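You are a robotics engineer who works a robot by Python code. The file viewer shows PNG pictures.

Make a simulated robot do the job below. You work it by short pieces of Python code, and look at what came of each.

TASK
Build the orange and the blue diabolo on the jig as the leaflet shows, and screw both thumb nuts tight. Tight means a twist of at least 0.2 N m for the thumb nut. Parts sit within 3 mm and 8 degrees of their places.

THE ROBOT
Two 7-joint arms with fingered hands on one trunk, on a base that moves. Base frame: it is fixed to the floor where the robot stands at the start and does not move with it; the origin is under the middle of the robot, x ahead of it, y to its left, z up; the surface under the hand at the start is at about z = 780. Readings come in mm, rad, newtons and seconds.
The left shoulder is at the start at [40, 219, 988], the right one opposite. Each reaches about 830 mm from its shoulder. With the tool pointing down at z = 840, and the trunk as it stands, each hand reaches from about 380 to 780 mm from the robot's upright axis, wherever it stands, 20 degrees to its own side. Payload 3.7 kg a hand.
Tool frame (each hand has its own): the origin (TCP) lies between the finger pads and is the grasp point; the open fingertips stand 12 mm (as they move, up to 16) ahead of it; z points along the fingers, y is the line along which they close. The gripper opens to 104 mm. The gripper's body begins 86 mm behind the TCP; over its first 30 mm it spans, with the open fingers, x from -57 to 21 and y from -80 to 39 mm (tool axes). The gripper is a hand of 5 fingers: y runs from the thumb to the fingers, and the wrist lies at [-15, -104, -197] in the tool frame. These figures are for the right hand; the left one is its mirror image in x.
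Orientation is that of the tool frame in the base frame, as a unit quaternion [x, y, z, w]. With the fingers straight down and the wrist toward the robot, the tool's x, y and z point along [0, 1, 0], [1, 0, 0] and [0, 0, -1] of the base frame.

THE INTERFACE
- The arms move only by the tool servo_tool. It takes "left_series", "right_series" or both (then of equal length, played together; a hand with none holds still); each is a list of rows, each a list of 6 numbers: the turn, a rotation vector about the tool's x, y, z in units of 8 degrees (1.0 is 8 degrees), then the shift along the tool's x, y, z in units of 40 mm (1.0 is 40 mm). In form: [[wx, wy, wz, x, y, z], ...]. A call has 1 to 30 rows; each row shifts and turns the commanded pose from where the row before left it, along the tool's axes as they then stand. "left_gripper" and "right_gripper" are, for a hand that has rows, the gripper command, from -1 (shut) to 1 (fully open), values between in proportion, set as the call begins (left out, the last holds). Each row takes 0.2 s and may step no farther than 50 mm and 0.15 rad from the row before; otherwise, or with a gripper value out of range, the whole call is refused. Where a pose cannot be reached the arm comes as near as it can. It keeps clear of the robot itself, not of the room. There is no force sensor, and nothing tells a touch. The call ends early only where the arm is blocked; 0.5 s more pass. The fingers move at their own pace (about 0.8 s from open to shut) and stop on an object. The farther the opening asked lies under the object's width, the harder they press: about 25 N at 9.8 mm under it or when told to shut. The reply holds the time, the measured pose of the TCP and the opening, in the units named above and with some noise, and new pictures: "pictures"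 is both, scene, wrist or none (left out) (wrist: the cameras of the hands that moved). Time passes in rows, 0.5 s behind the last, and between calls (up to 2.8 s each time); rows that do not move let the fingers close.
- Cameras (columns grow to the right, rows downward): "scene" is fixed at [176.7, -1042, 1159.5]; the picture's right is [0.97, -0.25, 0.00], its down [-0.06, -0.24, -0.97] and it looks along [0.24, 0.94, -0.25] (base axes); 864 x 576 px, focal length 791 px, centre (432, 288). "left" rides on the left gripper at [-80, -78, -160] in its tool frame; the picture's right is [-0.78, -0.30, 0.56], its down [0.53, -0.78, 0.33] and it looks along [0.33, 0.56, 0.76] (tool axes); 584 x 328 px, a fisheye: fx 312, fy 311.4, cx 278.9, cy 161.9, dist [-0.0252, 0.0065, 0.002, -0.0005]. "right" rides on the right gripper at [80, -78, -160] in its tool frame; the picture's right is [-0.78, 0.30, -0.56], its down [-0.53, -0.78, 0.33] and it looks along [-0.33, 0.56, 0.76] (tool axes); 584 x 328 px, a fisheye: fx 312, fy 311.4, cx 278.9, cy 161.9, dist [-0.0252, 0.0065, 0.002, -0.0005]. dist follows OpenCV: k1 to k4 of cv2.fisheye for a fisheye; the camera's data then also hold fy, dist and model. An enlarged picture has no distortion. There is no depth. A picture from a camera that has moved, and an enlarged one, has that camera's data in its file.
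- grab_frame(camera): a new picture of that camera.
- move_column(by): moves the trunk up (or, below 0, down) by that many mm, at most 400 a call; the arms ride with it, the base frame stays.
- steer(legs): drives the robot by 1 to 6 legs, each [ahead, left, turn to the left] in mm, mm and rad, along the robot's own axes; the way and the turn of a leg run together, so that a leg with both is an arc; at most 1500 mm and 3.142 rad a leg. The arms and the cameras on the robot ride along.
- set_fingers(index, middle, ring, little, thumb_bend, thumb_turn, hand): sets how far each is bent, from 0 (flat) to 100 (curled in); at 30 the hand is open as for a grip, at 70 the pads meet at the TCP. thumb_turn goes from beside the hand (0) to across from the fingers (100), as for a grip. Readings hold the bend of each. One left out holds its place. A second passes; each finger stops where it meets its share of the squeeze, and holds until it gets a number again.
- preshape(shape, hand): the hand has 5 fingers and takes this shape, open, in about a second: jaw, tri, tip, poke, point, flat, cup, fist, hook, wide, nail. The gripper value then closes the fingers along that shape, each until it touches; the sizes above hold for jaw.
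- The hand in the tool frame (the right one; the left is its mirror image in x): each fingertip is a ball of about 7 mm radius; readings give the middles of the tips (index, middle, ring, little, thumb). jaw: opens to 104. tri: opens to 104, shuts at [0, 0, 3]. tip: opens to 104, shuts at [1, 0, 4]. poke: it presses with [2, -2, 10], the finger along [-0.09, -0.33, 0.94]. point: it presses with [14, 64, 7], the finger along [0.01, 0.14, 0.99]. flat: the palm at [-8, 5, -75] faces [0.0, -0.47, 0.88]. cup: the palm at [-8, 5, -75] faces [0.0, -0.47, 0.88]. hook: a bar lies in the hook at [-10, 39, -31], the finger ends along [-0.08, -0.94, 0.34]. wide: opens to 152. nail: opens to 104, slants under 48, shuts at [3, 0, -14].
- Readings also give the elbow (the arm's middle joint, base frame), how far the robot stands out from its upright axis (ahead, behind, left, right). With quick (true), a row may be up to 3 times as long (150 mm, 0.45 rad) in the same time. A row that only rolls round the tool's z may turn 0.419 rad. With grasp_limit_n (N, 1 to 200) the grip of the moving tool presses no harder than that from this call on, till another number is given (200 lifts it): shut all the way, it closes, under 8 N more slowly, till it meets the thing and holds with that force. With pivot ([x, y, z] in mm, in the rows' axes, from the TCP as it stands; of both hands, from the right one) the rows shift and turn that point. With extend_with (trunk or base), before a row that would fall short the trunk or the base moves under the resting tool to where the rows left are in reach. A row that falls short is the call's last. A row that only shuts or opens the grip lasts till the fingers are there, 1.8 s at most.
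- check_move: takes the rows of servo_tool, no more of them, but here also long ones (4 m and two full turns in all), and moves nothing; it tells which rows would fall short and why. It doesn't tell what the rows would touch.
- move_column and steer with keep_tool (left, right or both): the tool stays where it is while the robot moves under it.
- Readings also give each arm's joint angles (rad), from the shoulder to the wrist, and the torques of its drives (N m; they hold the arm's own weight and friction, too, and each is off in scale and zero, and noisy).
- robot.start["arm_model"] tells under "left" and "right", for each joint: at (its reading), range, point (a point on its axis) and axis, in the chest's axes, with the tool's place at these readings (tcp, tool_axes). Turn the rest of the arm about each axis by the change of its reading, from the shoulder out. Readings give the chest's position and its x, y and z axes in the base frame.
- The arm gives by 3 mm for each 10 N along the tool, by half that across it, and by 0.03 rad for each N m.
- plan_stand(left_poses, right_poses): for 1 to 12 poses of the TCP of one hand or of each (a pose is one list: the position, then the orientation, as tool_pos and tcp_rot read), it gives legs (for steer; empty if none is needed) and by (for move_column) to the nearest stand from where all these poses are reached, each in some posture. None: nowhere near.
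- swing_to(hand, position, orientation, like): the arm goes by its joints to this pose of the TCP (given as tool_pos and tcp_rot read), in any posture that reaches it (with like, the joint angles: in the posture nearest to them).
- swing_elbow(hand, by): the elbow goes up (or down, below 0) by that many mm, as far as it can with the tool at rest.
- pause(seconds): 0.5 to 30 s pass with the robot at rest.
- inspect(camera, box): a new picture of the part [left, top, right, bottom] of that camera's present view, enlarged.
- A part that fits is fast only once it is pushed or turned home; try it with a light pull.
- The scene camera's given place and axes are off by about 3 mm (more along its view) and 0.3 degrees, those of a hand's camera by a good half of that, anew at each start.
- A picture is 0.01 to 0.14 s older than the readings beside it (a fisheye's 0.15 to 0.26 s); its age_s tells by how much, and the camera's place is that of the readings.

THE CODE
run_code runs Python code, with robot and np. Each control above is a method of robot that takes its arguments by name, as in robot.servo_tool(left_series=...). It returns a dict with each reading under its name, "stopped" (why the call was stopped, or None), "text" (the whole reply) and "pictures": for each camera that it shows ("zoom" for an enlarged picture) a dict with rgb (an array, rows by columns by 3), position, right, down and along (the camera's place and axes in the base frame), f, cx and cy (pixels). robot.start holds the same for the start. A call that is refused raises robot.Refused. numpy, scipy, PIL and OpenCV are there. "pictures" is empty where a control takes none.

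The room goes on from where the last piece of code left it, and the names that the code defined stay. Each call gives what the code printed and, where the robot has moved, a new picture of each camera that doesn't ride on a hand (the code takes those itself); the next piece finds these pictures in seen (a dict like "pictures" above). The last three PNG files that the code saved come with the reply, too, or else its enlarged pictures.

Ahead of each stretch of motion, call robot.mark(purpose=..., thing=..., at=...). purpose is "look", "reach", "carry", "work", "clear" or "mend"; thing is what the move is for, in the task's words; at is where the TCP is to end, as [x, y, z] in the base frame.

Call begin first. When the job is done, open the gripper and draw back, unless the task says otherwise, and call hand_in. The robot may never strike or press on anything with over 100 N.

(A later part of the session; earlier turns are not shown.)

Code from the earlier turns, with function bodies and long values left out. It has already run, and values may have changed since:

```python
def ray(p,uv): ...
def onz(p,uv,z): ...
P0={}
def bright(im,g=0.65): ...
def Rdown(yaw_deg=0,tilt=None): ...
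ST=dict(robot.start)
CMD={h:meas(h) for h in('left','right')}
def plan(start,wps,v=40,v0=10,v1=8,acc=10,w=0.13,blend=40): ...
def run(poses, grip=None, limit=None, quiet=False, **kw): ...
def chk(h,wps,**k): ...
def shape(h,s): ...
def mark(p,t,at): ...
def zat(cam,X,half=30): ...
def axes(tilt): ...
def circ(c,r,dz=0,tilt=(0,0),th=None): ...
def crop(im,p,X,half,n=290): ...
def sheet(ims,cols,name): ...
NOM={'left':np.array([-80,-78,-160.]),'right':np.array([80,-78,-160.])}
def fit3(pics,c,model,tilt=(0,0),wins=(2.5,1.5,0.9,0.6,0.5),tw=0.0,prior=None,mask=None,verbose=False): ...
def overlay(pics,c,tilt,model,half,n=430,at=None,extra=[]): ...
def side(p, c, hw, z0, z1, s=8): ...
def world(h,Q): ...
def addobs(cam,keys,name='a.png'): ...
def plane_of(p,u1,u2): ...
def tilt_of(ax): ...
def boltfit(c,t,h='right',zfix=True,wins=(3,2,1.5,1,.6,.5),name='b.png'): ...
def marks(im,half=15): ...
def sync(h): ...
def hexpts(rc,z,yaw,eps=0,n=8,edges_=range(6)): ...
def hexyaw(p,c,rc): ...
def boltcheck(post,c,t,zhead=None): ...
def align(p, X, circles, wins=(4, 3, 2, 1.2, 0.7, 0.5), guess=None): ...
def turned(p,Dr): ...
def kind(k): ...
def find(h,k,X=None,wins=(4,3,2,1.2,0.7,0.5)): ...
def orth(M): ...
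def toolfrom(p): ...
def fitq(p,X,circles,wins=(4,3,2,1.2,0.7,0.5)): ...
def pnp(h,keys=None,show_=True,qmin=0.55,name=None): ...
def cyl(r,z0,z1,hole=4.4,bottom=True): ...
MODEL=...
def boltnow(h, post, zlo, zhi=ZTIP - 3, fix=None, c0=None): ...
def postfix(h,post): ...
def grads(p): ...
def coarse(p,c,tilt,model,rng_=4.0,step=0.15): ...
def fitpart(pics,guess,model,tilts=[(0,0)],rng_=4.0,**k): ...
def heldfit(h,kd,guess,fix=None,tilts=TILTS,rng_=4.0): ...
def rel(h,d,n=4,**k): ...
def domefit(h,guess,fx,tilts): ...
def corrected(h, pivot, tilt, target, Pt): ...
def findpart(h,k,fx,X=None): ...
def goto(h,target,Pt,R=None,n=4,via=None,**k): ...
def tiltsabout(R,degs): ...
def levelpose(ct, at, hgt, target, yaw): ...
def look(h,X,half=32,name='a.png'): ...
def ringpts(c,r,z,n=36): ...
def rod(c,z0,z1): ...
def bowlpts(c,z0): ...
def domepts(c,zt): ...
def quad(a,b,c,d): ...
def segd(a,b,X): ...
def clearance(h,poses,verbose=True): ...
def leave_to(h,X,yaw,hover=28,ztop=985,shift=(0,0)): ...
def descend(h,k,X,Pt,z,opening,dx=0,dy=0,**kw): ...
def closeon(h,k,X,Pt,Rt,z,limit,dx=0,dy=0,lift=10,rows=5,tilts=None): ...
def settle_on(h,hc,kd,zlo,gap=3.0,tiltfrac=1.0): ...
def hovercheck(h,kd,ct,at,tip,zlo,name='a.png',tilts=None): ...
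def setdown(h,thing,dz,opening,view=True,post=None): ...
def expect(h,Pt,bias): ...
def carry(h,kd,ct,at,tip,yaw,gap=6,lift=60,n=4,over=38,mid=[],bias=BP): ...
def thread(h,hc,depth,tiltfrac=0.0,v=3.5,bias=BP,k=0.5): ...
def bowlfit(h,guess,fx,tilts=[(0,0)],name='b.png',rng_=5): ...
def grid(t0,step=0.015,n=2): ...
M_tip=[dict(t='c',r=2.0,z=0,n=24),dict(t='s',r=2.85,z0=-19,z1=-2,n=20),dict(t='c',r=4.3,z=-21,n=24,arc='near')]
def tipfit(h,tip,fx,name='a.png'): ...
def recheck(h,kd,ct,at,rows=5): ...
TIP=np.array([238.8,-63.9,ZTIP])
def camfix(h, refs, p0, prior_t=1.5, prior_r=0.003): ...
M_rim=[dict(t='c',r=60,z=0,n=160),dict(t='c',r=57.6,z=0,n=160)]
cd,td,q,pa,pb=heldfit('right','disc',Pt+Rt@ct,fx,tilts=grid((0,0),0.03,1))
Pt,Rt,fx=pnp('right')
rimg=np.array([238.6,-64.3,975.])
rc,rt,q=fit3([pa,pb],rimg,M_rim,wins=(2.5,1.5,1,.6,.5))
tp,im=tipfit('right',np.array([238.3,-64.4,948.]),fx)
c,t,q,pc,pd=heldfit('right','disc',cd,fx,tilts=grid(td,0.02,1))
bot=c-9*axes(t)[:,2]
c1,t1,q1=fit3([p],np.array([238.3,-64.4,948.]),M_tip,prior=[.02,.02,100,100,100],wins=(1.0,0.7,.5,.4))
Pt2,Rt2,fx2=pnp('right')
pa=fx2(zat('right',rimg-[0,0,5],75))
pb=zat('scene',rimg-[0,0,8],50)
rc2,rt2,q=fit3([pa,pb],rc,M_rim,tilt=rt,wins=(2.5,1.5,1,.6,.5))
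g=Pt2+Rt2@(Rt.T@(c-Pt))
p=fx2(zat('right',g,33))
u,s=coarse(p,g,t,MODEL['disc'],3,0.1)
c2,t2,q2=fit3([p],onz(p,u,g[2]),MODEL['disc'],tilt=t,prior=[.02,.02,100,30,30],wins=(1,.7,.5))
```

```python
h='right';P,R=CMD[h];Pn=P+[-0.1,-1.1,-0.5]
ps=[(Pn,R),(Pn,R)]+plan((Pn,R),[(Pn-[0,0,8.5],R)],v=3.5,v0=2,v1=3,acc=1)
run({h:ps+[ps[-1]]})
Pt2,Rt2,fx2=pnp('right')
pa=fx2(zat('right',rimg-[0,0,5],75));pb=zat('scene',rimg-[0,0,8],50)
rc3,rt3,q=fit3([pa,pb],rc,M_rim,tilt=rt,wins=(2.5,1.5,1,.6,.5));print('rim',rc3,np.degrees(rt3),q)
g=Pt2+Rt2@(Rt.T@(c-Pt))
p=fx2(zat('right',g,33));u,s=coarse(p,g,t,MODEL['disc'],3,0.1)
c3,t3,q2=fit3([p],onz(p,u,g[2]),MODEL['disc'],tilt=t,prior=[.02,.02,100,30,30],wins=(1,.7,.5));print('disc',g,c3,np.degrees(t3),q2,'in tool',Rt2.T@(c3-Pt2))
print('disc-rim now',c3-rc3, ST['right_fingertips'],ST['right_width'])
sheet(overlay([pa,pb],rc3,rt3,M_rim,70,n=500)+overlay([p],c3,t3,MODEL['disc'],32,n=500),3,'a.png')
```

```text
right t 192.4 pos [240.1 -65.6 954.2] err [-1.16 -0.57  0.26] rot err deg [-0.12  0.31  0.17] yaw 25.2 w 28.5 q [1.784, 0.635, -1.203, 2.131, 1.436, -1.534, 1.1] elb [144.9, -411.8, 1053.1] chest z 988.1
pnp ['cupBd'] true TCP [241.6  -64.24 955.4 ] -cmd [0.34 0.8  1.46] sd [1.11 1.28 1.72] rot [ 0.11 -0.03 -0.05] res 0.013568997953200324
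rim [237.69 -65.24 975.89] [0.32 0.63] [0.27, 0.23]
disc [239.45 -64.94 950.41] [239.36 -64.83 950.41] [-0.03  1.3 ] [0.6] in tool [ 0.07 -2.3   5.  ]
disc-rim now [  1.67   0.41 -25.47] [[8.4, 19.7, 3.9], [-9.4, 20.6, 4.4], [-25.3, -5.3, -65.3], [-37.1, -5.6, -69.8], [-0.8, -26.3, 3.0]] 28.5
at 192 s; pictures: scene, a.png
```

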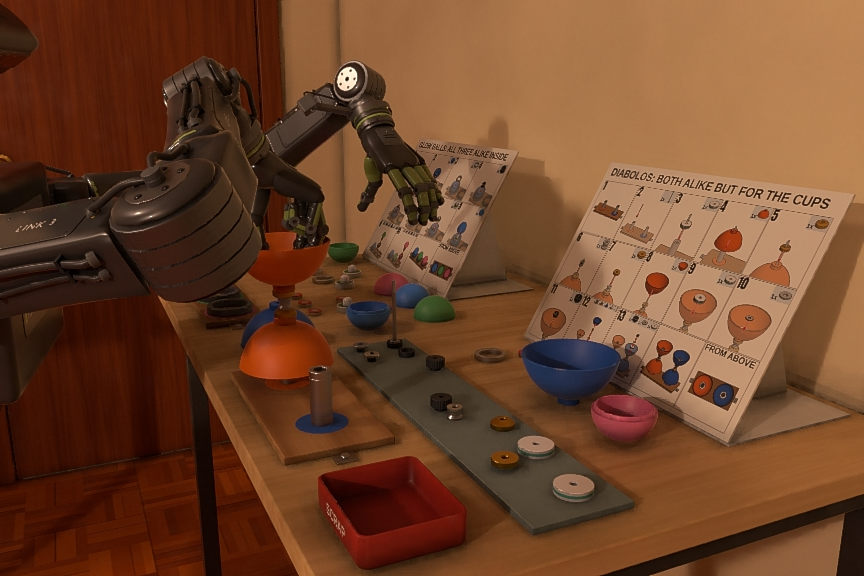

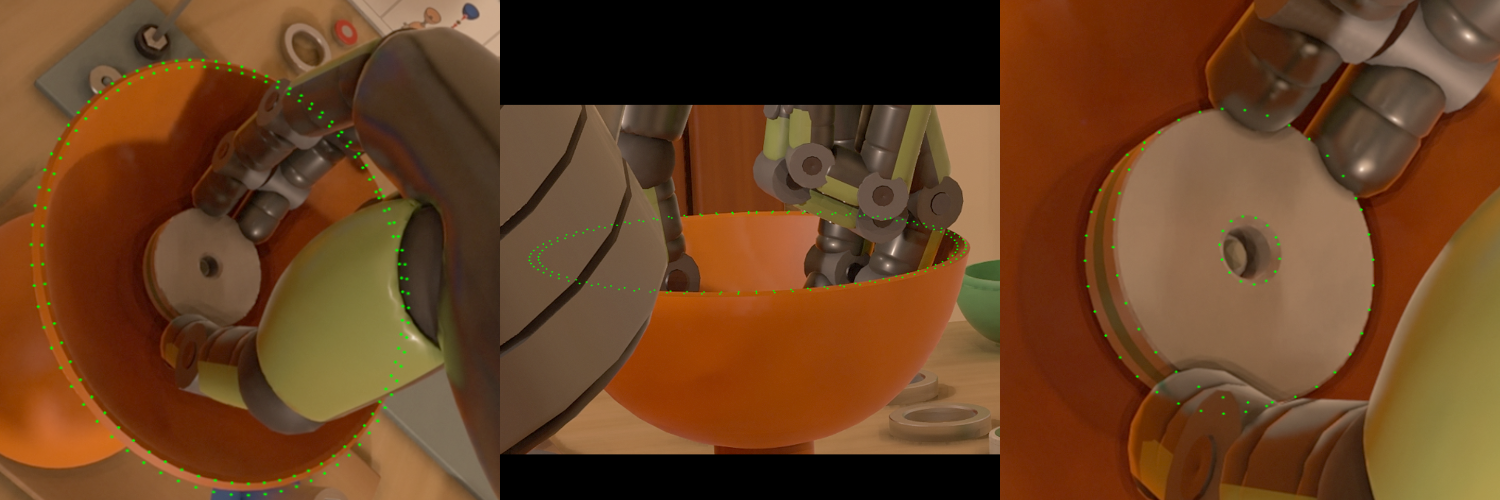

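```python
h='right';P,R=CMD[h]
XN=np.r_[P0['nut2'][:2],804.4]
for yw in (50,60,70,80):
    Rn=Rdown(yw)
    wps=[(P-2.5*R[:,1]+[0,0,52],R,18),(np.r_[P[:2]+[85,-65],1005],Rn,45),(XN+[0,0,90],Rn,30),(XN+[0,0,30],Rn)]
    ps=plan(CMD[h],wps);print(yw,len(ps),chk(h,wps)[:80]);clearance(h,ps[4:]);clearance(h,ps[4:]+[(XN+[0,0,-3],Rn)])
XW=np.r_[P0['wash2'][:2],799.2]
for yw in (-62,-68,-75):
    Rn=Rdown(yw);wps=[(XW+[0,0,125],Rn,25),(XW+[0,0,2],Rn)]
    ps=plan(CMD['left'],wps);print(yw,len(ps),chk('left',wps)[:80]);clearance('left',ps)
    print('bolt1 in tool',Rn.T@(np.array([402,46,889.6])-XW-[0,0,2]))
print(CMD['left'], NOM)
```

```text
50 13 every row is in reach
right fingertips at the last pose, as now bent (base frame
clearance [(('cam', 'bowlO'), 72), (('stalk', 'bowlO'), 81), (('base', 'bowlO'), 109), (('cam', 'postB'), 118)] elbow [ 119. -453.  959.] q [ 1.41  0.8  -1.19  1.53  1.56 -1.19 -0.19]
clearance [(('cam', 'bowlO'), 71), (('stalk', 'bowlO'), 80), (('cam', 'postB'), 86), (('stalk', 'postB'), 95)] elbow [ 115. -455.  946.] q [ 1.35  0.81 -1.21  1.54  1.54 -1.13 -0.2 ]
60 15 every row is in reach
right fingertips at the last pose, as now bent (base frame
clearance [(('cam', 'bowlO'), 90), (('stalk', 'bowlO'), 99), (('base', 'bowlO'), 106), (('cam', 'postB'), 120)] elbow [ 126. -445.  955.] q [ 1.39  0.77 -1.15  1.44  1.66 -1.26 -0.43]
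clearance [(('cam', 'postB'), 88), (('cam', 'bowlO'), 90), (('stalk', 'postB'), 97), (('stalk', 'bowlO'), 99)] elbow [ 122. -447.  940.] q [ 1.33  0.77 -1.16  1.45  1.64 -1.2  -0.45]
70 16 every row is in reach
right fingertips at the last pose, as now bent (base frame
clearance [(('base', 'bowlO'), 106), (('cam', 'bowlO'), 110), (('base', 'cupBu'), 114), (('stalk', 'bowlO'), 119)] elbow [ 135. -434.  952.] q [ 1.39  0.72 -1.11  1.34  1.74 -1.34 -0.65]
clearance [(('base', 'cupBu'), 93), (('cam', 'postB'), 95), (('stalk', 'postB'), 104), (('base', 'bowlO'), 106)] elbow [ 131. -436.  937.] q [ 1.33  0.73 -1.13  1.35  1.73 -1.29 -0.68]
80 17 every row is in reach
right fingertips at the last pose, as now bent (base frame
clearance [(('base', 'bowlO'), 106), (('base', 'cupBu'), 109), (('cam', 'bowlO'), 129), (('cam', 'postB'), 133)] elbow [ 145. -420.  952.] q [ 1.39  0.66 -1.09  1.23  1.8  -1.45 -0.86]
clearance [(('base', 'cupBu'), 87), (('cam', 'postB'), 105), (('base', 'bowlO'), 106), (('stalk', 'postB'), 114)] elbow [ 141. -422.  937.] q [ 1.33  0.67 -1.1   1.24  1.79 -1.39 -0.89]
-62 10 every row is in reach
left fingertips at the last pose, as now bent (base frame)
clearance [(('cam', 'bowlO'), 5), (('stalk', 'bowlO'), 14), (('base', 'bolt1'), 18), (('base', 'bowlO'), 49)] elbow [167. 321. 901.] q [ 1.24  0.44 -1.07  1.62  1.29 -1.28 -0.03]
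bolt1 in tool [ 64.55 -27.26 -88.4 ]
-68 10 every row is in reach
left fingertips at the last pose, as now bent (base frame)
clearance [(('base', 'bolt1'), 14), (('cam', 'bowlO'), 16), (('stalk', 'bowlO'), 25), (('base', 'bowlO'), 53)] elbow [168. 316. 900.] q [ 1.23  0.43 -1.04  1.58  1.36 -1.3  -0.18]
bolt1 in tool [ 61.35 -33.86 -88.4 ]
-75 10 every row is in reach
left fingertips at the last pose, as now bent (base frame)
clearance [(('base', 'bolt1'), 9), (('cam', 'bowlO'), 29), (('stalk', 'bowlO'), 38), (('base', 'bowlO'), 58)] elbow [171. 310. 899.] q [ 1.23  0.41 -1.02  1.52  1.43 -1.33 -0.34]
bolt1 in tool [ 56.76 -41.08 -88.4 ]
(array([410., 130., 960.]), array([[ 0.94,  0.34,  0.  ],
       [ 0.34, -0.94,  0.  ],
       [ 0.  ,  0.  , -1.  ]])) {'left': array([ -80.,  -78., -160.]), 'right': array([  80.,  -78., -160.])}
at 192 s; pictures: scene
```

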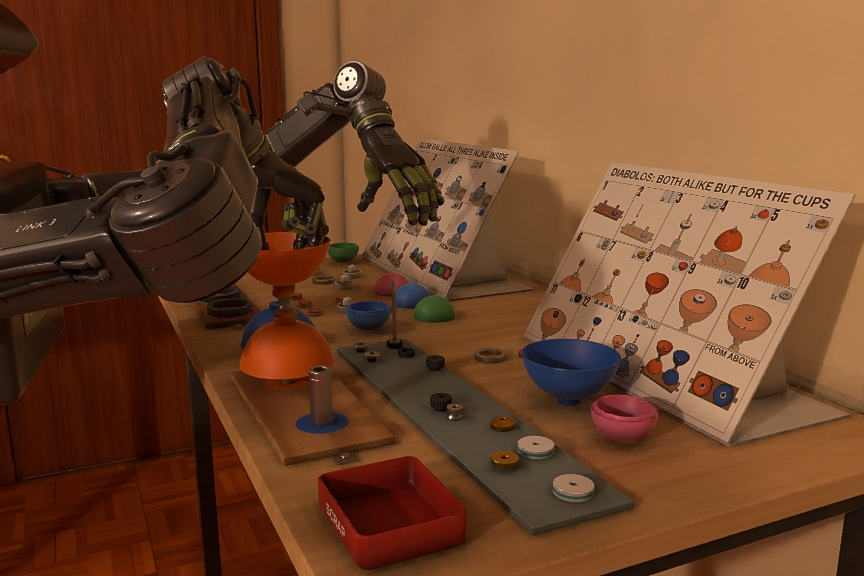

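```python
h='right';P,R=CMD[h];Rn=Rdown(42)
mark('clear','white disc',P+[0,0,52])
P1=P-2.5*R[:,1]
run({h:[(P-1.5*R[:,1],R),(P1,R),(P1,R)]},{h:43})
print(ST['right_fingertips'])
Pt2,Rt2,fx2=pnp('right',show_=False)
p=fx2(zat('right',np.array([238.5,-64.3,938.]),36))
sheet([bright(p['rgb'])],1,'a.png')
```

```text
right t 193.5 pos [239.7 -65.3 954.1] err [0.7  0.79 0.17] rot err deg [-0.12  0.31  0.17] yaw 25.2 w 42.1 q [1.785, 0.639, -1.201, 2.138, 1.438, -1.536, 1.105] elb [142.5, -415.8, 1053.6] chest z 988.0
[[8.4, 29.0, 4.2], [-9.2, 29.1, 4.4], [-25.3, -7.1, -59.5], [-35.8, -8.3, -65.0], [-0.4, -30.6, 3.0]]
at 193 s; pictures: scene, a.png
```

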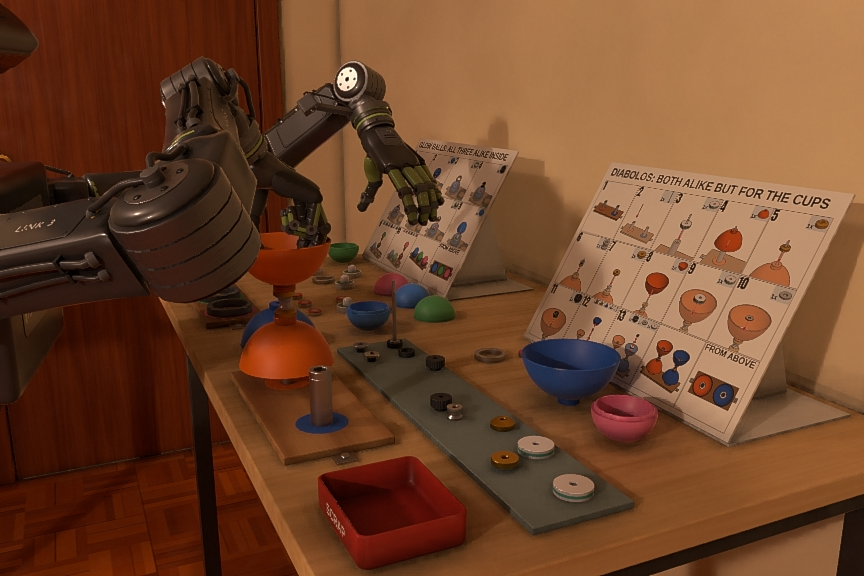

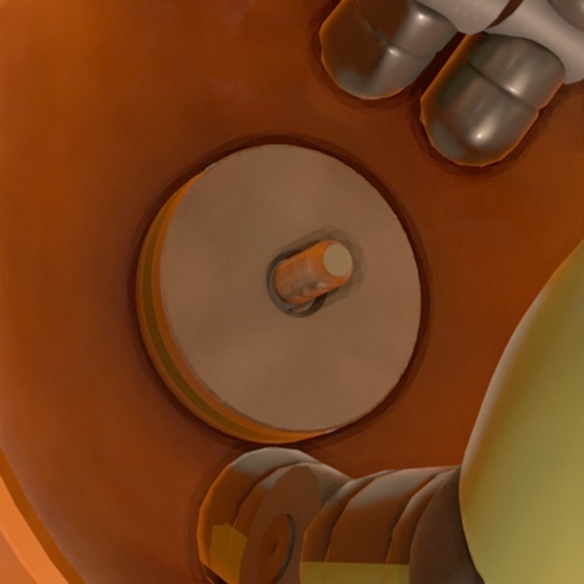

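```python
# height check of the seated disc against the tip
M_dt=[dict(t='c',r=19,z=-0.2,n=70),dict(t='c',r=4.4,z=0,n=20,arc='near'),dict(t='c',r=19,z=-8.7,arc='near',n=35)]
u,s=coarse(p,np.array([238.5,-64.3,936.]),(0,0),M_dt,4,0.1)
cD,tD,q=fit3([p],onz(p,u,936.),M_dt,prior=[.02,.02,100,100,100],wins=(1,.7,.5));print('disc',cD,q)
u,s=coarse(p,np.r_[cD[:2],948.],(0,0),[dict(t='c',r=2.0,z=0,n=30)],2.5,0.05);d=ray(p,u);C=p['position']
lam=((cD-C)[:2]@d[:2])/(d[:2]@d[:2]);print('tip on the axis',C+lam*d)
h='right';P,R=CMD[h];Rn=Rdown(42)
mark('reach','thumb nut',XN+[0,0,30])
wps=[(P+[0,0,54],R,16),(np.r_[P[:2]+[85,-65],1005],Rn,45),(XN+[0,0,90],Rn,30),(XN+[0,0,30],Rn)]
ps=plan(CMD[h],wps,v=40,v0=8,v1=5,acc=8);clearance(h,ps[5:]);print(len(ps))
run({h:ps})
mark('reach','washer',XW+[0,0,28])
shape('left','tri')
```

```text
disc [238.9  -63.83 936.  ] [0.83]
tip on the axis [238.98 -63.48 947.9 ]
clearance [(('cam', 'bowlO'), 58), (('stalk', 'bowlO'), 67), (('base', 'bowlO'), 106), (('base', 'postB'), 115)] elbow [ 116. -458.  964.] q [ 1.43  0.82 -1.23  1.59  1.47 -1.16  0.01]
14
right t 196.9 pos [ 405.9 -198.1  834.5] err [-0.64  0.66  0.1 ] rot err deg [-0.1   0.05  0.2 ] yaw 42.2 w 42.2 q [1.405, 0.812, -1.182, 1.597, 1.449, -1.194, 0.012] elb [117.7, -459.8, 956.7] chest z 987.9
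left tri 104.3 [30.0, 29.0, 93.0, 92.0, 33.0, 97.0] [[-8.7, 58.7, 2.8], [9.2, 59.9, 3.9], [26.1, -7.5, -52.0], [36.9, -7.7, -56.2], [-1.7, -60.1, 1.5]]
at 198 s; pictures: scene
```

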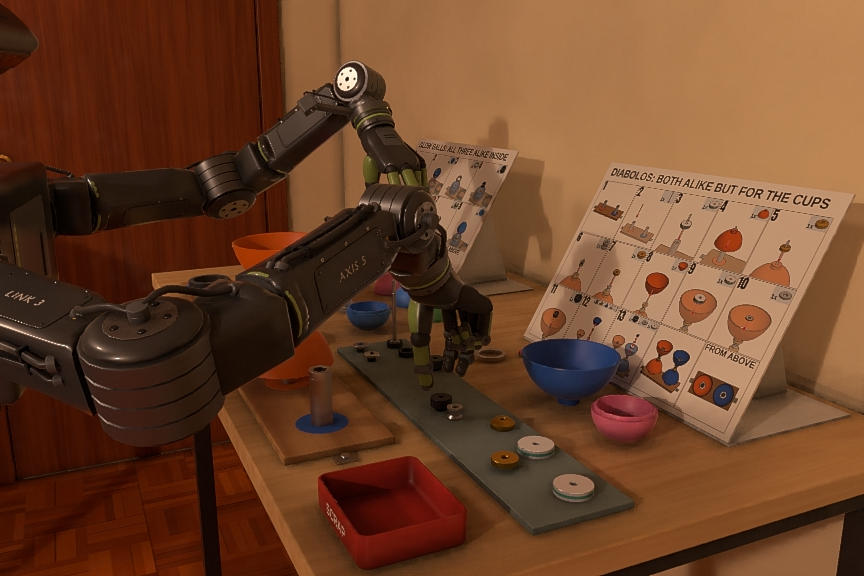

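```python
h='left';P,R=CMD[h];Rn=Rdown(-68)
wps=[(XW+[0,8,135],Rn,35),(XW+[0,0,60],Rn,10),(XW+[-1,0,26],Rn)]
ps=plan(CMD[h],wps,v=35,v0=8,v1=4,acc=7);clearance(h,ps);print(len(ps),[p[0].round().tolist() for p in ps])
run({h:ps+[ps[-1]]*3},{h:31})
Pt,Rt,fx=pnp(h,name='c.png')
X,ims=findpart(h,'wash2',fx)
sheet(ims+[side(zat('scene',X,30),X,20,782,822,10)],3,'a.png')
print('in tool',Rt.T@(X-Pt),ST[h+'_fingertips'])
```

```text
clearance [(('cam', 'bowlO'), 17), (('stalk', 'bowlO'), 26), (('base', 'bolt1'), 30), (('base', 'bowlO'), 53)] elbow [173. 315. 912.] q [ 1.27  0.42 -1.03  1.58  1.39 -1.34 -0.16]
12 [[407.0, 123.0, 959.0], [402.0, 111.0, 956.0], [395.0, 93.0, 953.0], [386.0, 69.0, 948.0], [374.0, 40.0, 942.0], [363.0, 12.0, 932.0], [358.0, -3.0, 906.0], [358.0, -6.0, 878.0], [358.0, -8.0, 855.0], [357.0, -8.0, 839.0], [357.0, -8.0, 829.0], [357.0, -8.0, 825.0]]
left t 201.0 pos [355.4  -8.2 826.3] err [-1.4   0.17  1.1 ] rot err deg [ 0.16 -0.2  -0.21] yaw -68.2 w 31.6 q [1.274, 0.433, -1.023, 1.592, 1.386, -1.342, -0.159] elb [174.5, 316.1, 911.7] chest z 989.0
pnp ['spool2', 'nut2', 'wash1', 'wash2'] true TCP [356.42  -8.99 826.16] -cmd [-0.38 -0.62  0.96] sd [0.42 0.16 0.74] rot [ 0.01  0.01 -0.02] res 0.12373426943484844
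wash2 two-view [357.82  -8.36 799.22] [0.73 0.15] [0.69, 0.56, 0.13] hand only [357.88  -8.35 799.2 ] [0.7] vs map [0.07 0.02]
in tool [ 1.45 -0.02 26.97] [[-9.4, 22.6, 4.0], [8.8, 22.6, 3.8], [25.0, -6.5, -55.0], [37.6, -8.3, -62.6], [-0.2, -23.9, 2.8]]
at 201 s; pictures: scene, c.png, a.png
```

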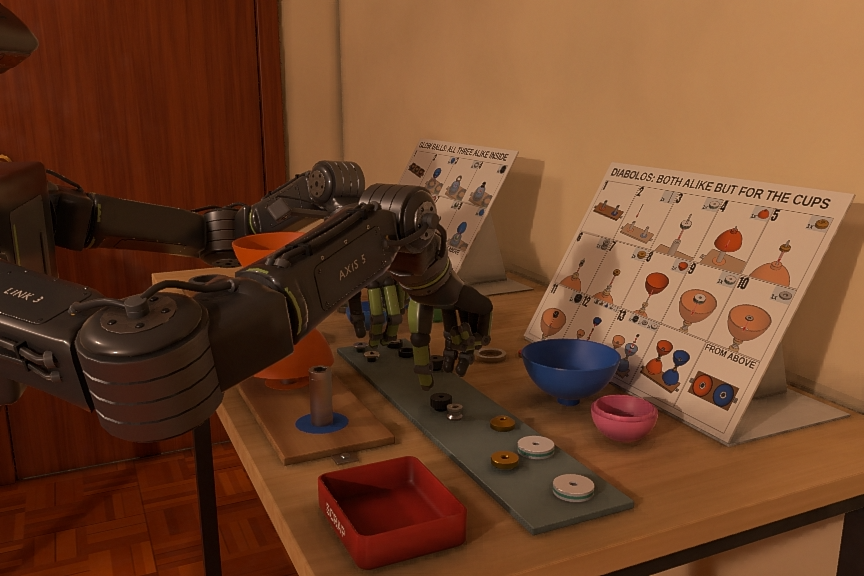

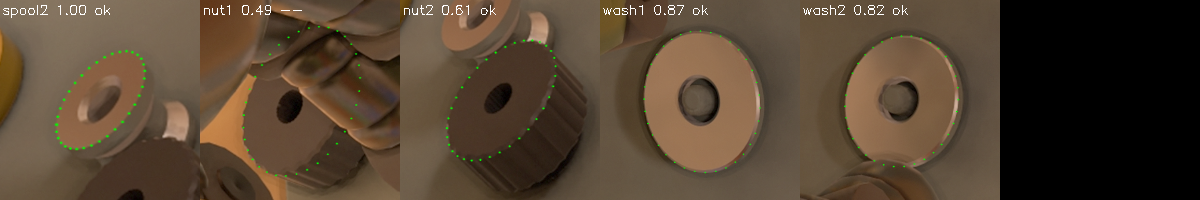

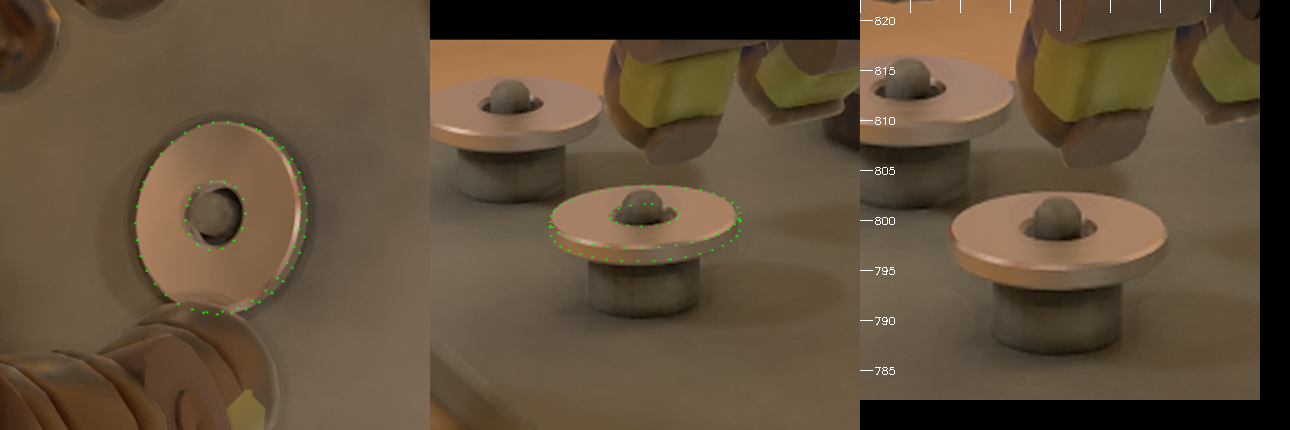

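```python
h='left';Pe=expect(h,Pt,[0.6,-0.3,0.7])
X,Pt,Rt=descend(h,'wash2',X,Pe,800.2,None,dx=0,dy=1.2)
```

```text
left t 203.1 pos [358.9  -8.5 800.2] err [0.78 0.53 0.81] rot err deg [ 0.02 -0.11 -0.21] yaw -68.2 w 32.1 q [1.229, 0.433, -1.038, 1.581, 1.356, -1.302, -0.183] elb [167.2, 314.5, 902.1] chest z 989.0
pnp ['spool2', 'nut2', 'wash1', 'wash2'] true TCP [359.66  -9.79 800.38] -cmd [ 1.55 -0.76  0.98] sd [0.43 0.17 0.68] rot [-0.04  0.    0.07] res 0.1282840191364869
wash2 two-view [357.82  -8.37 799.26] [ 0.8  -0.08] [0.77, 0.36, 0.19] hand only [357.9   -8.39 799.2 ] [0.73] vs map [ 0.1  -0.02]
in tool [-1.12 -1.96  1.17] [[-9.4, 22.6, 4.0], [8.8, 22.6, 3.8], [25.0, -6.5, -55.0], [37.6, -8.3, -62.6], [-0.2, -23.9, 2.8]]
at 203 s; pictures: scene, b.png
```

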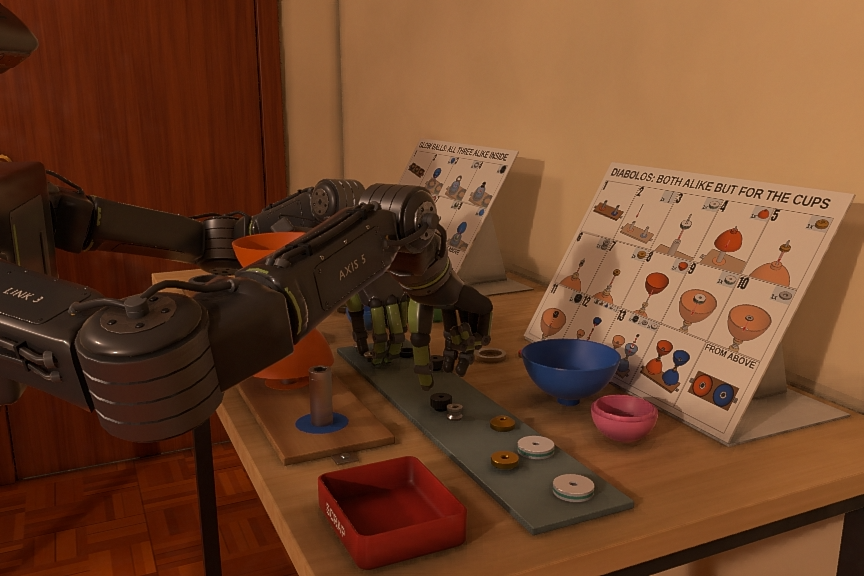

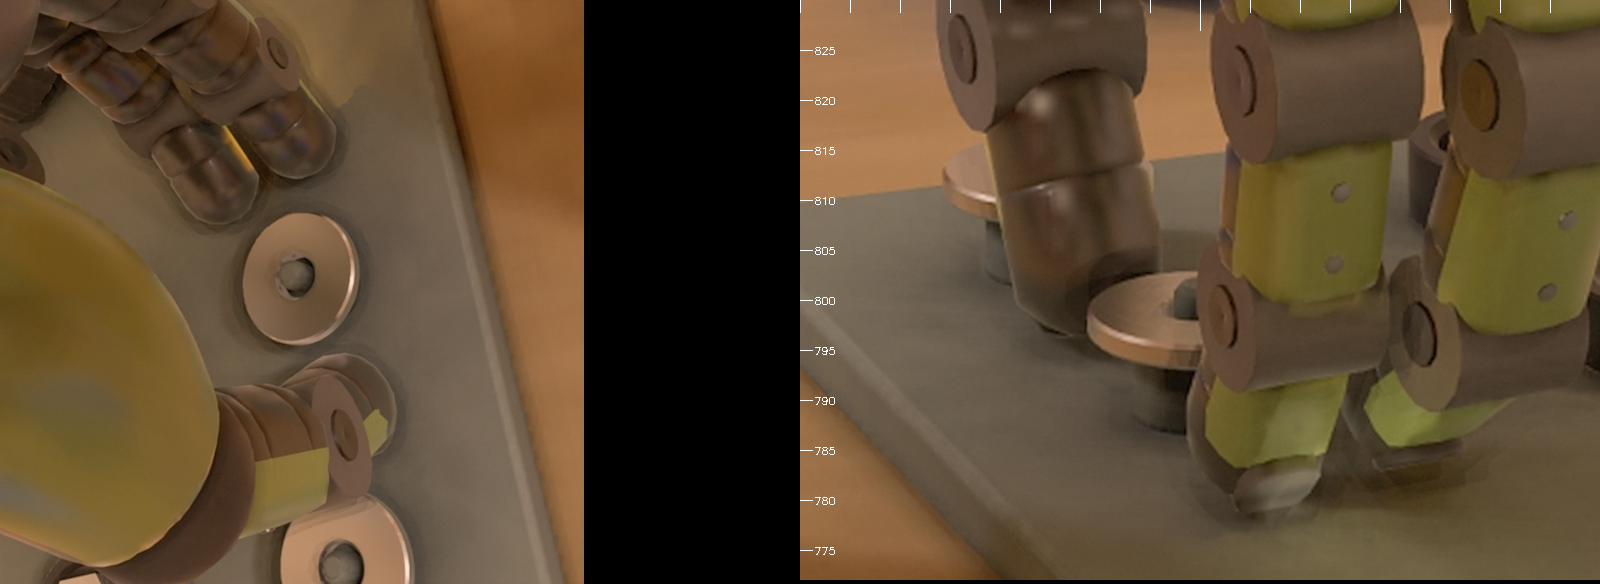

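```python
mark('carry','washer',TIP+[0,0,6])
ct,at=closeon('left','wash2',X,Pt,Rt,800.6,6,dx=0.3,dy=1.5,lift=12,rows=4,tilts=grid((0,0),0.06,2))
```

```text
left t 204.6 pos [357.7  -9.  799.7] err [ 0.51 -0.09  0.08] rot err deg [ 0.16 -0.2  -0.21] yaw -68.2 w 14.6 q [1.229, 0.435, -1.04, 1.587, 1.354, -1.304, -0.178] elb [166.3, 317.9, 897.9] chest z 989.0
[[-8.4, 11.4, 3.5], [8.9, 12.8, 4.5], [26.0, -6.6, -57.2], [36.1, -8.1, -63.1], [-0.5, -17.8, 3.8]]
left t 206.3 pos [357.9 -10.8 811.5] err [ 0.71 -1.89 -0.12] rot err deg [ 0.16 -0.2  -0.21] yaw -68.2 w 14.7 q [1.248, 0.428, -1.031, 1.587, 1.363, -1.321, -0.168] elb [169.6, 314.9, 907.9] chest z 989.0
[[-9.2, 10.4, 4.1], [8.9, 12.8, 4.5], [26.1, -4.1, -65.2], [37.2, -6.3, -70.4], [-0.5, -17.8, 3.8]]
pnp ['spool2', 'nut2', 'wash1'] true TCP [358.02 -11.58 811.17] -cmd [ 0.83 -2.67 -0.45] sd [0.48 0.2  0.82] rot [-0.    0.   -0.05] res 0.08452109235327043
wash2 [357.36  -9.8  810.39] [4.53 0.94] [0.59, 0.39, 0.42] in tool [ 0.04 -1.89  0.78] axis in tool [-0.63  4.54]
at 206 s; pictures: scene, a.png
```

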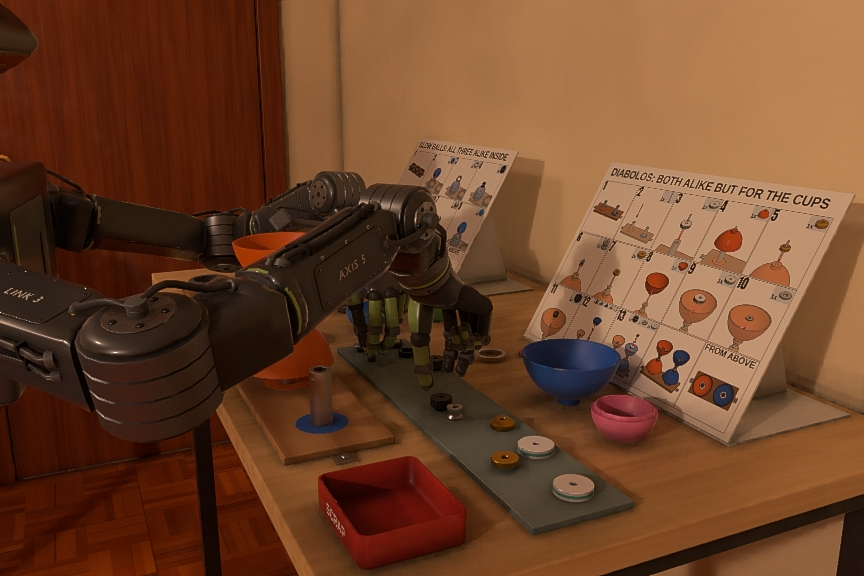

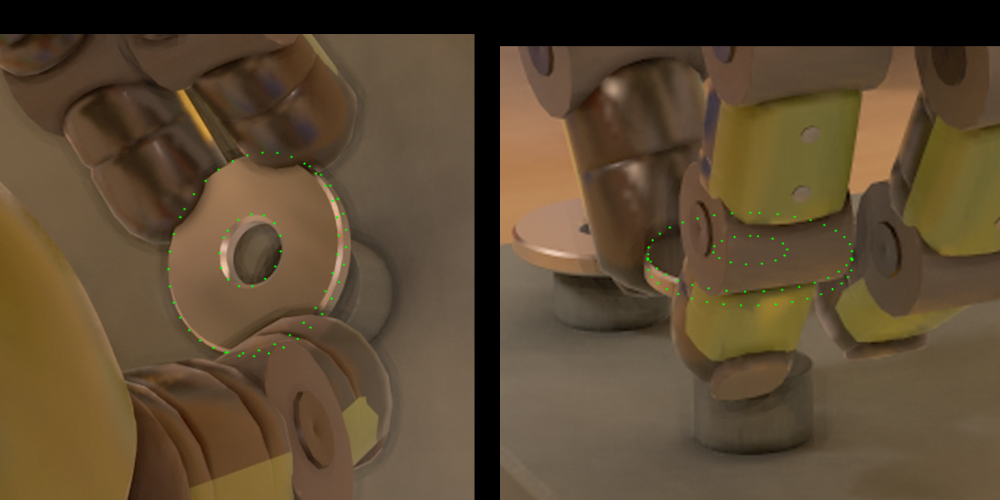

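```python
h='left';P,R=CMD[h];TIPO=np.array([238.5,-64.2,948.])
Pn=TIPO+[0,0,22+2]-R@ct-np.array([1.0,0,0.5])
wps=[(P+[0,0,190],R,45),(Pn+[25,12,40],R,25),(Pn+[0,0,22],R,10),(Pn,R)]
ps=plan(CMD[h],wps,v=36,v0=8,v1=3,acc=6);print(len(ps),chk(h,wps)[:40]);clearance(h,ps);print([p[0].round().tolist() for p in ps])
```

```text
15 every row is in reach
left fingertips at
clearance [(('cam', 'bowlO'), 15), (('stalk', 'bowlO'), 24), (('base', 'bolt1'), 26), (('base', 'bowlO'), 53)] elbow [ 195.  276. 1001.] q [ 1.57  0.3  -0.95  1.82  1.51 -1.56  0.32]
[[357.0, -9.0, 819.0], [357.0, -9.0, 832.0], [357.0, -9.0, 851.0], [357.0, -9.0, 876.0], [357.0, -9.0, 906.0], [357.0, -9.0, 940.0], [355.0, -10.0, 974.0], [337.0, -18.0, 1000.0], [308.0, -33.0, 1007.0], [280.0, -46.0, 1010.0], [257.0, -57.0, 1007.0], [242.0, -64.0, 997.0], [238.0, -66.0, 984.0], [238.0, -66.0, 975.0], [238.0, -66.0, 972.0]]
at 206 s; pictures: scene
```

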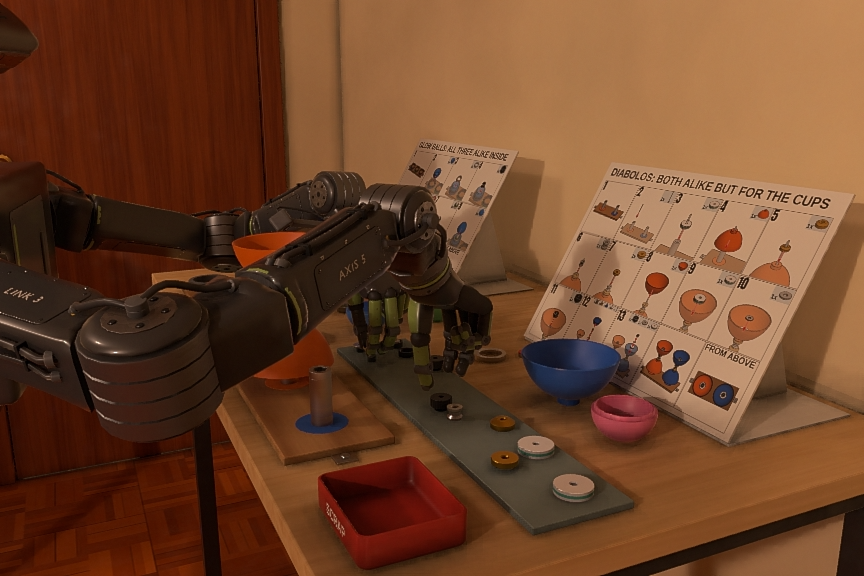

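```python
run({h:ps+[ps[-1]]*3})
M_top=[dict(t='c',r=2.0,z=0,n=24),dict(t='s',r=2.85,z0=-10,z1=-2,n=10),dict(t='c',r=4.4,z=-12,n=20,arc='near'),dict(t='c',r=19,z=-12.2,n=60)]
def topfit(h,fx,tip,model=None,rng_=4):
    model=model or M_top
    p=fx(zat(h,tip-[0,0,8],28));u,s=coarse(p,tip,(0,0),model,rng_,0.1)
    c,t,q=fit3([p],onz(p,u,tip[2]),model,prior=[.02,.02,100,100,100],wins=(1.0,0.7,.5,.4));print('tip',c,q)
    return c,overlay([p],c,t,model,24,at=c-[0,0,8],n=500)[0]
def monofit(h,fx,kd,Pt,Rt,ct,at,rng_=3,tw=15):
    g=Pt+Rt@ct;t0=tilt_of(Rt@at);r=MODEL[kd][0]['r']
    p=fx(zat(h,g,r+12));u,s=coarse(p,g,t0,MODEL[kd],rng_,0.1)
    c,t,q=fit3([p],onz(p,u,g[2]),MODEL[kd],tilt=t0,prior=[.02,.02,100,tw,tw],wins=(1,.7,.5,.4));print(kd,c,np.degrees(t),q,'in tool',Rt.T@(c-Pt))
    return c,t,overlay([p],c,t,MODEL[kd],r+10,n=500)[0]
Pt,Rt,fx=pnp(h)
tp,i1=topfit(h,fx,TIPO);cw,tw_,i2=monofit(h,fx,'wash',Pt,Rt,ct,at)
print('offset',cw-tp,ST[h+'_fingertips'])
sheet([i1,i2,side(zat('scene',cw,30),cw,25,950,1000,10)],3,'a.png')
```

```text
left t 210.6 pos [238.1 -64.3 972.7] err [-0.07  1.67  0.42] rot err deg [ 0.16 -0.2  -0.21] yaw -68.2 w 14.8 q [1.58, 0.298, -0.941, 1.82, 1.524, -1.571, 0.318] elb [196.8, 276.8, 1000.3] chest z 987.3
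pnp ['disc4', 'coneD2', 'postB'] true TCP [238.8  -67.51 973.34] -cmd [ 0.63 -1.53  1.06] sd [0.57 0.91 1.58] rot [0.05 0.04 0.15] res 0.06454428437717752
tip [238.52 -64.34 948.  ] [0.61]
wash [238.09 -65.88 972.56] [4.85 3.17] [0.57] in tool [-0.06 -1.77  0.78]
offset [-0.43 -1.55 24.56] [[-9.8, 12.1, 4.3], [8.9, 11.6, 4.7], [26.1, -4.1, -65.2], [37.2, -4.6, -70.9], [-1.3, -18.1, 3.1]]
at 211 s; pictures: scene, a.png
```

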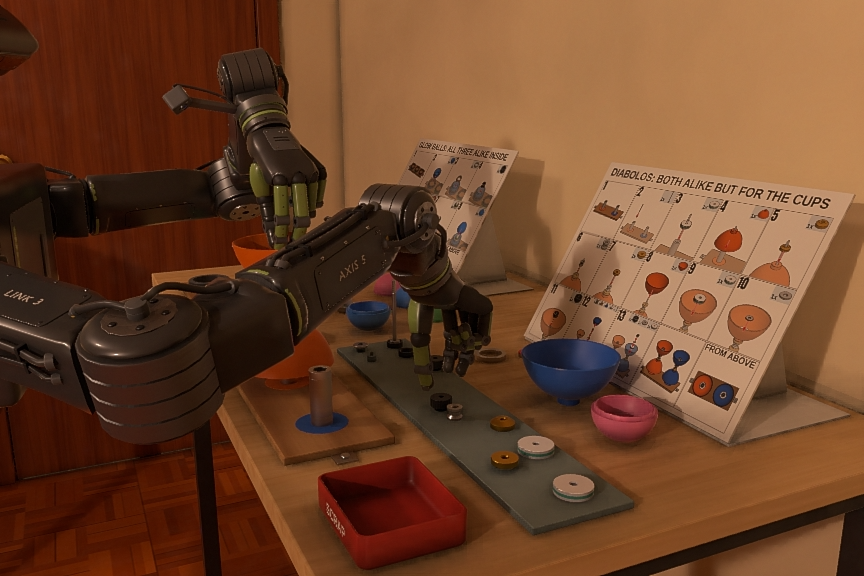

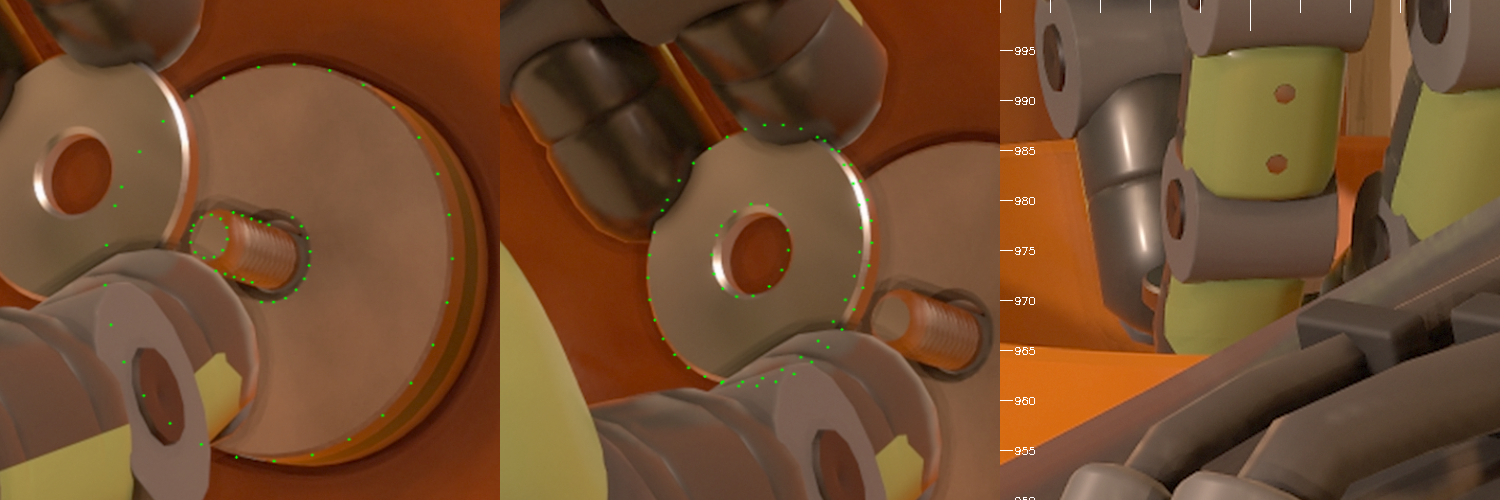

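```python
rel(h,[0.2,1.1,-20],n=3,v=9,v0=5,v1=3,acc=3)
M_dr=[dict(t='c',r=19,z=-0.2,n=90),dict(t='c',r=19,z=-8.7,arc='near',n=35)]
Pt,Rt,fx=pnp(h)
def discref(h,fx,c0):
    p=fx(zat(h,c0,30));u,s=coarse(p,c0,(0,0),M_dr,3,0.1)
    c,t,q=fit3([p],onz(p,u,c0[2]),M_dr,prior=[.02,.02,100,100,100],wins=(1.0,0.7,.5,.4));print('disc',c,q)
    return c,p
cD,p=discref(h,fx,np.r_[tp[:2],936.]);cw,tw_,i2=monofit(h,fx,'wash',Pt,Rt,ct,at)
print('offset',cw-cD-[0,0,12])
sheet([bright(overlay([p],cD,(0,0),M_dr,26,n=600,extra=[circ(cD+[0,0,12],2,th=np.linspace(0,6.28,14))])[0]),bright(crop(p['rgb'],p,cw,8,600))],2,'a.png')
```

```text
left t 212.2 pos [238.  -65.  952.9] err [-0.37 -0.13  0.62] rot err deg [ 0.16 -0.2  -0.21] yaw -68.2 w 15.5 q [1.536, 0.314, -0.962, 1.857, 1.492, -1.546, 0.319] elb [194.1, 279.4, 988.7] chest z 987.3
pnp ['disc4', 'coneD2', 'postB'] true TCP [238.98 -66.44 953.29] -cmd [ 0.61 -1.57  1.01] sd [0.6  0.95 1.54] rot [0.09 0.07 0.14] res 0.03428448022560815
disc [239.06 -64.98 936.  ] [0.49]
wash [238.33 -64.73 952.52] [4.7  1.41] [0.58] in tool [ 0.04 -1.83  0.78]
offset [-0.72  0.25  4.52]
at 212 s; pictures: scene, a.png
```

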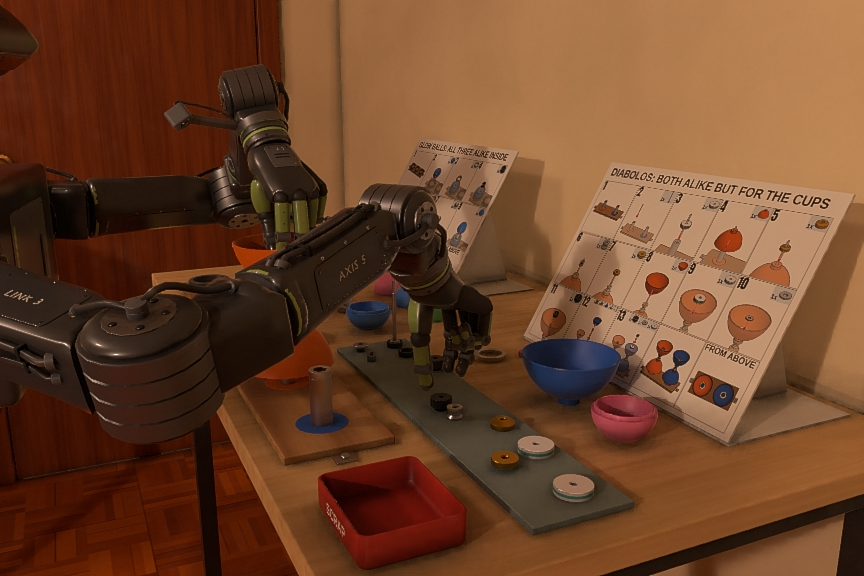

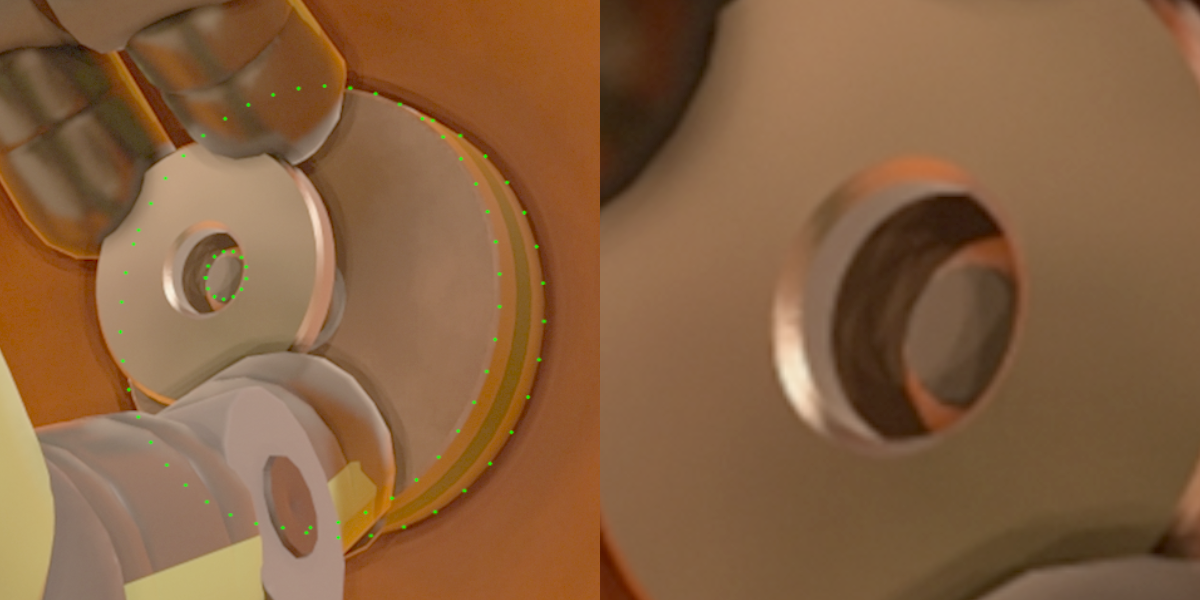

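```python
P,R=CMD[h];Pn=P+[0.4,-0.1,-0.8]
ps=[(Pn,R),(Pn-[0,0,1.5],R),(Pn-[0,0,3.2],R),(Pn-[0,0,4.6],R)]
run({h:ps+[ps[-1]]})
Pt,Rt,fx=pnp(h);cD,p=discref(h,fx,cD);cw,tw_,i2=monofit(h,fx,'wash',Pt,Rt,ct,at)
print('offset',cw-cD-[0,0,12])
sheet([bright(overlay([p],cD,(0,0),M_dr,26,n=600,extra=[circ(cD+[0,0,12],2,th=np.linspace(0,6.28,14))])[0]),bright(crop(p['rgb'],p,cw,8,600))],2,'a.png')
```

```text
left t 213.3 pos [239.1 -65.5 947.6] err [ 0.33 -0.53  0.72] rot err deg [ 0.16 -0.2  -0.21] yaw -68.2 w 15.5 q [1.525, 0.318, -0.965, 1.866, 1.484, -1.539, 0.319] elb [193.7, 281.1, 985.6] chest z 987.3
pnp ['disc4', 'coneD2', 'postB'] true TCP [239.61 -66.8  948.24] -cmd [ 0.84 -1.83  1.36] sd [0.6  0.96 1.53] rot [0.05 0.02 0.13] res 0.08302601407001475
disc [238.55 -64.88 936.  ] [0.54]
wash [238.98 -65.11 947.46] [4.77 1.28] [0.6] in tool [ 0.04 -1.8   0.78]
offset [ 0.42 -0.24 -0.54]
at 213 s; pictures: scene, a.png
```

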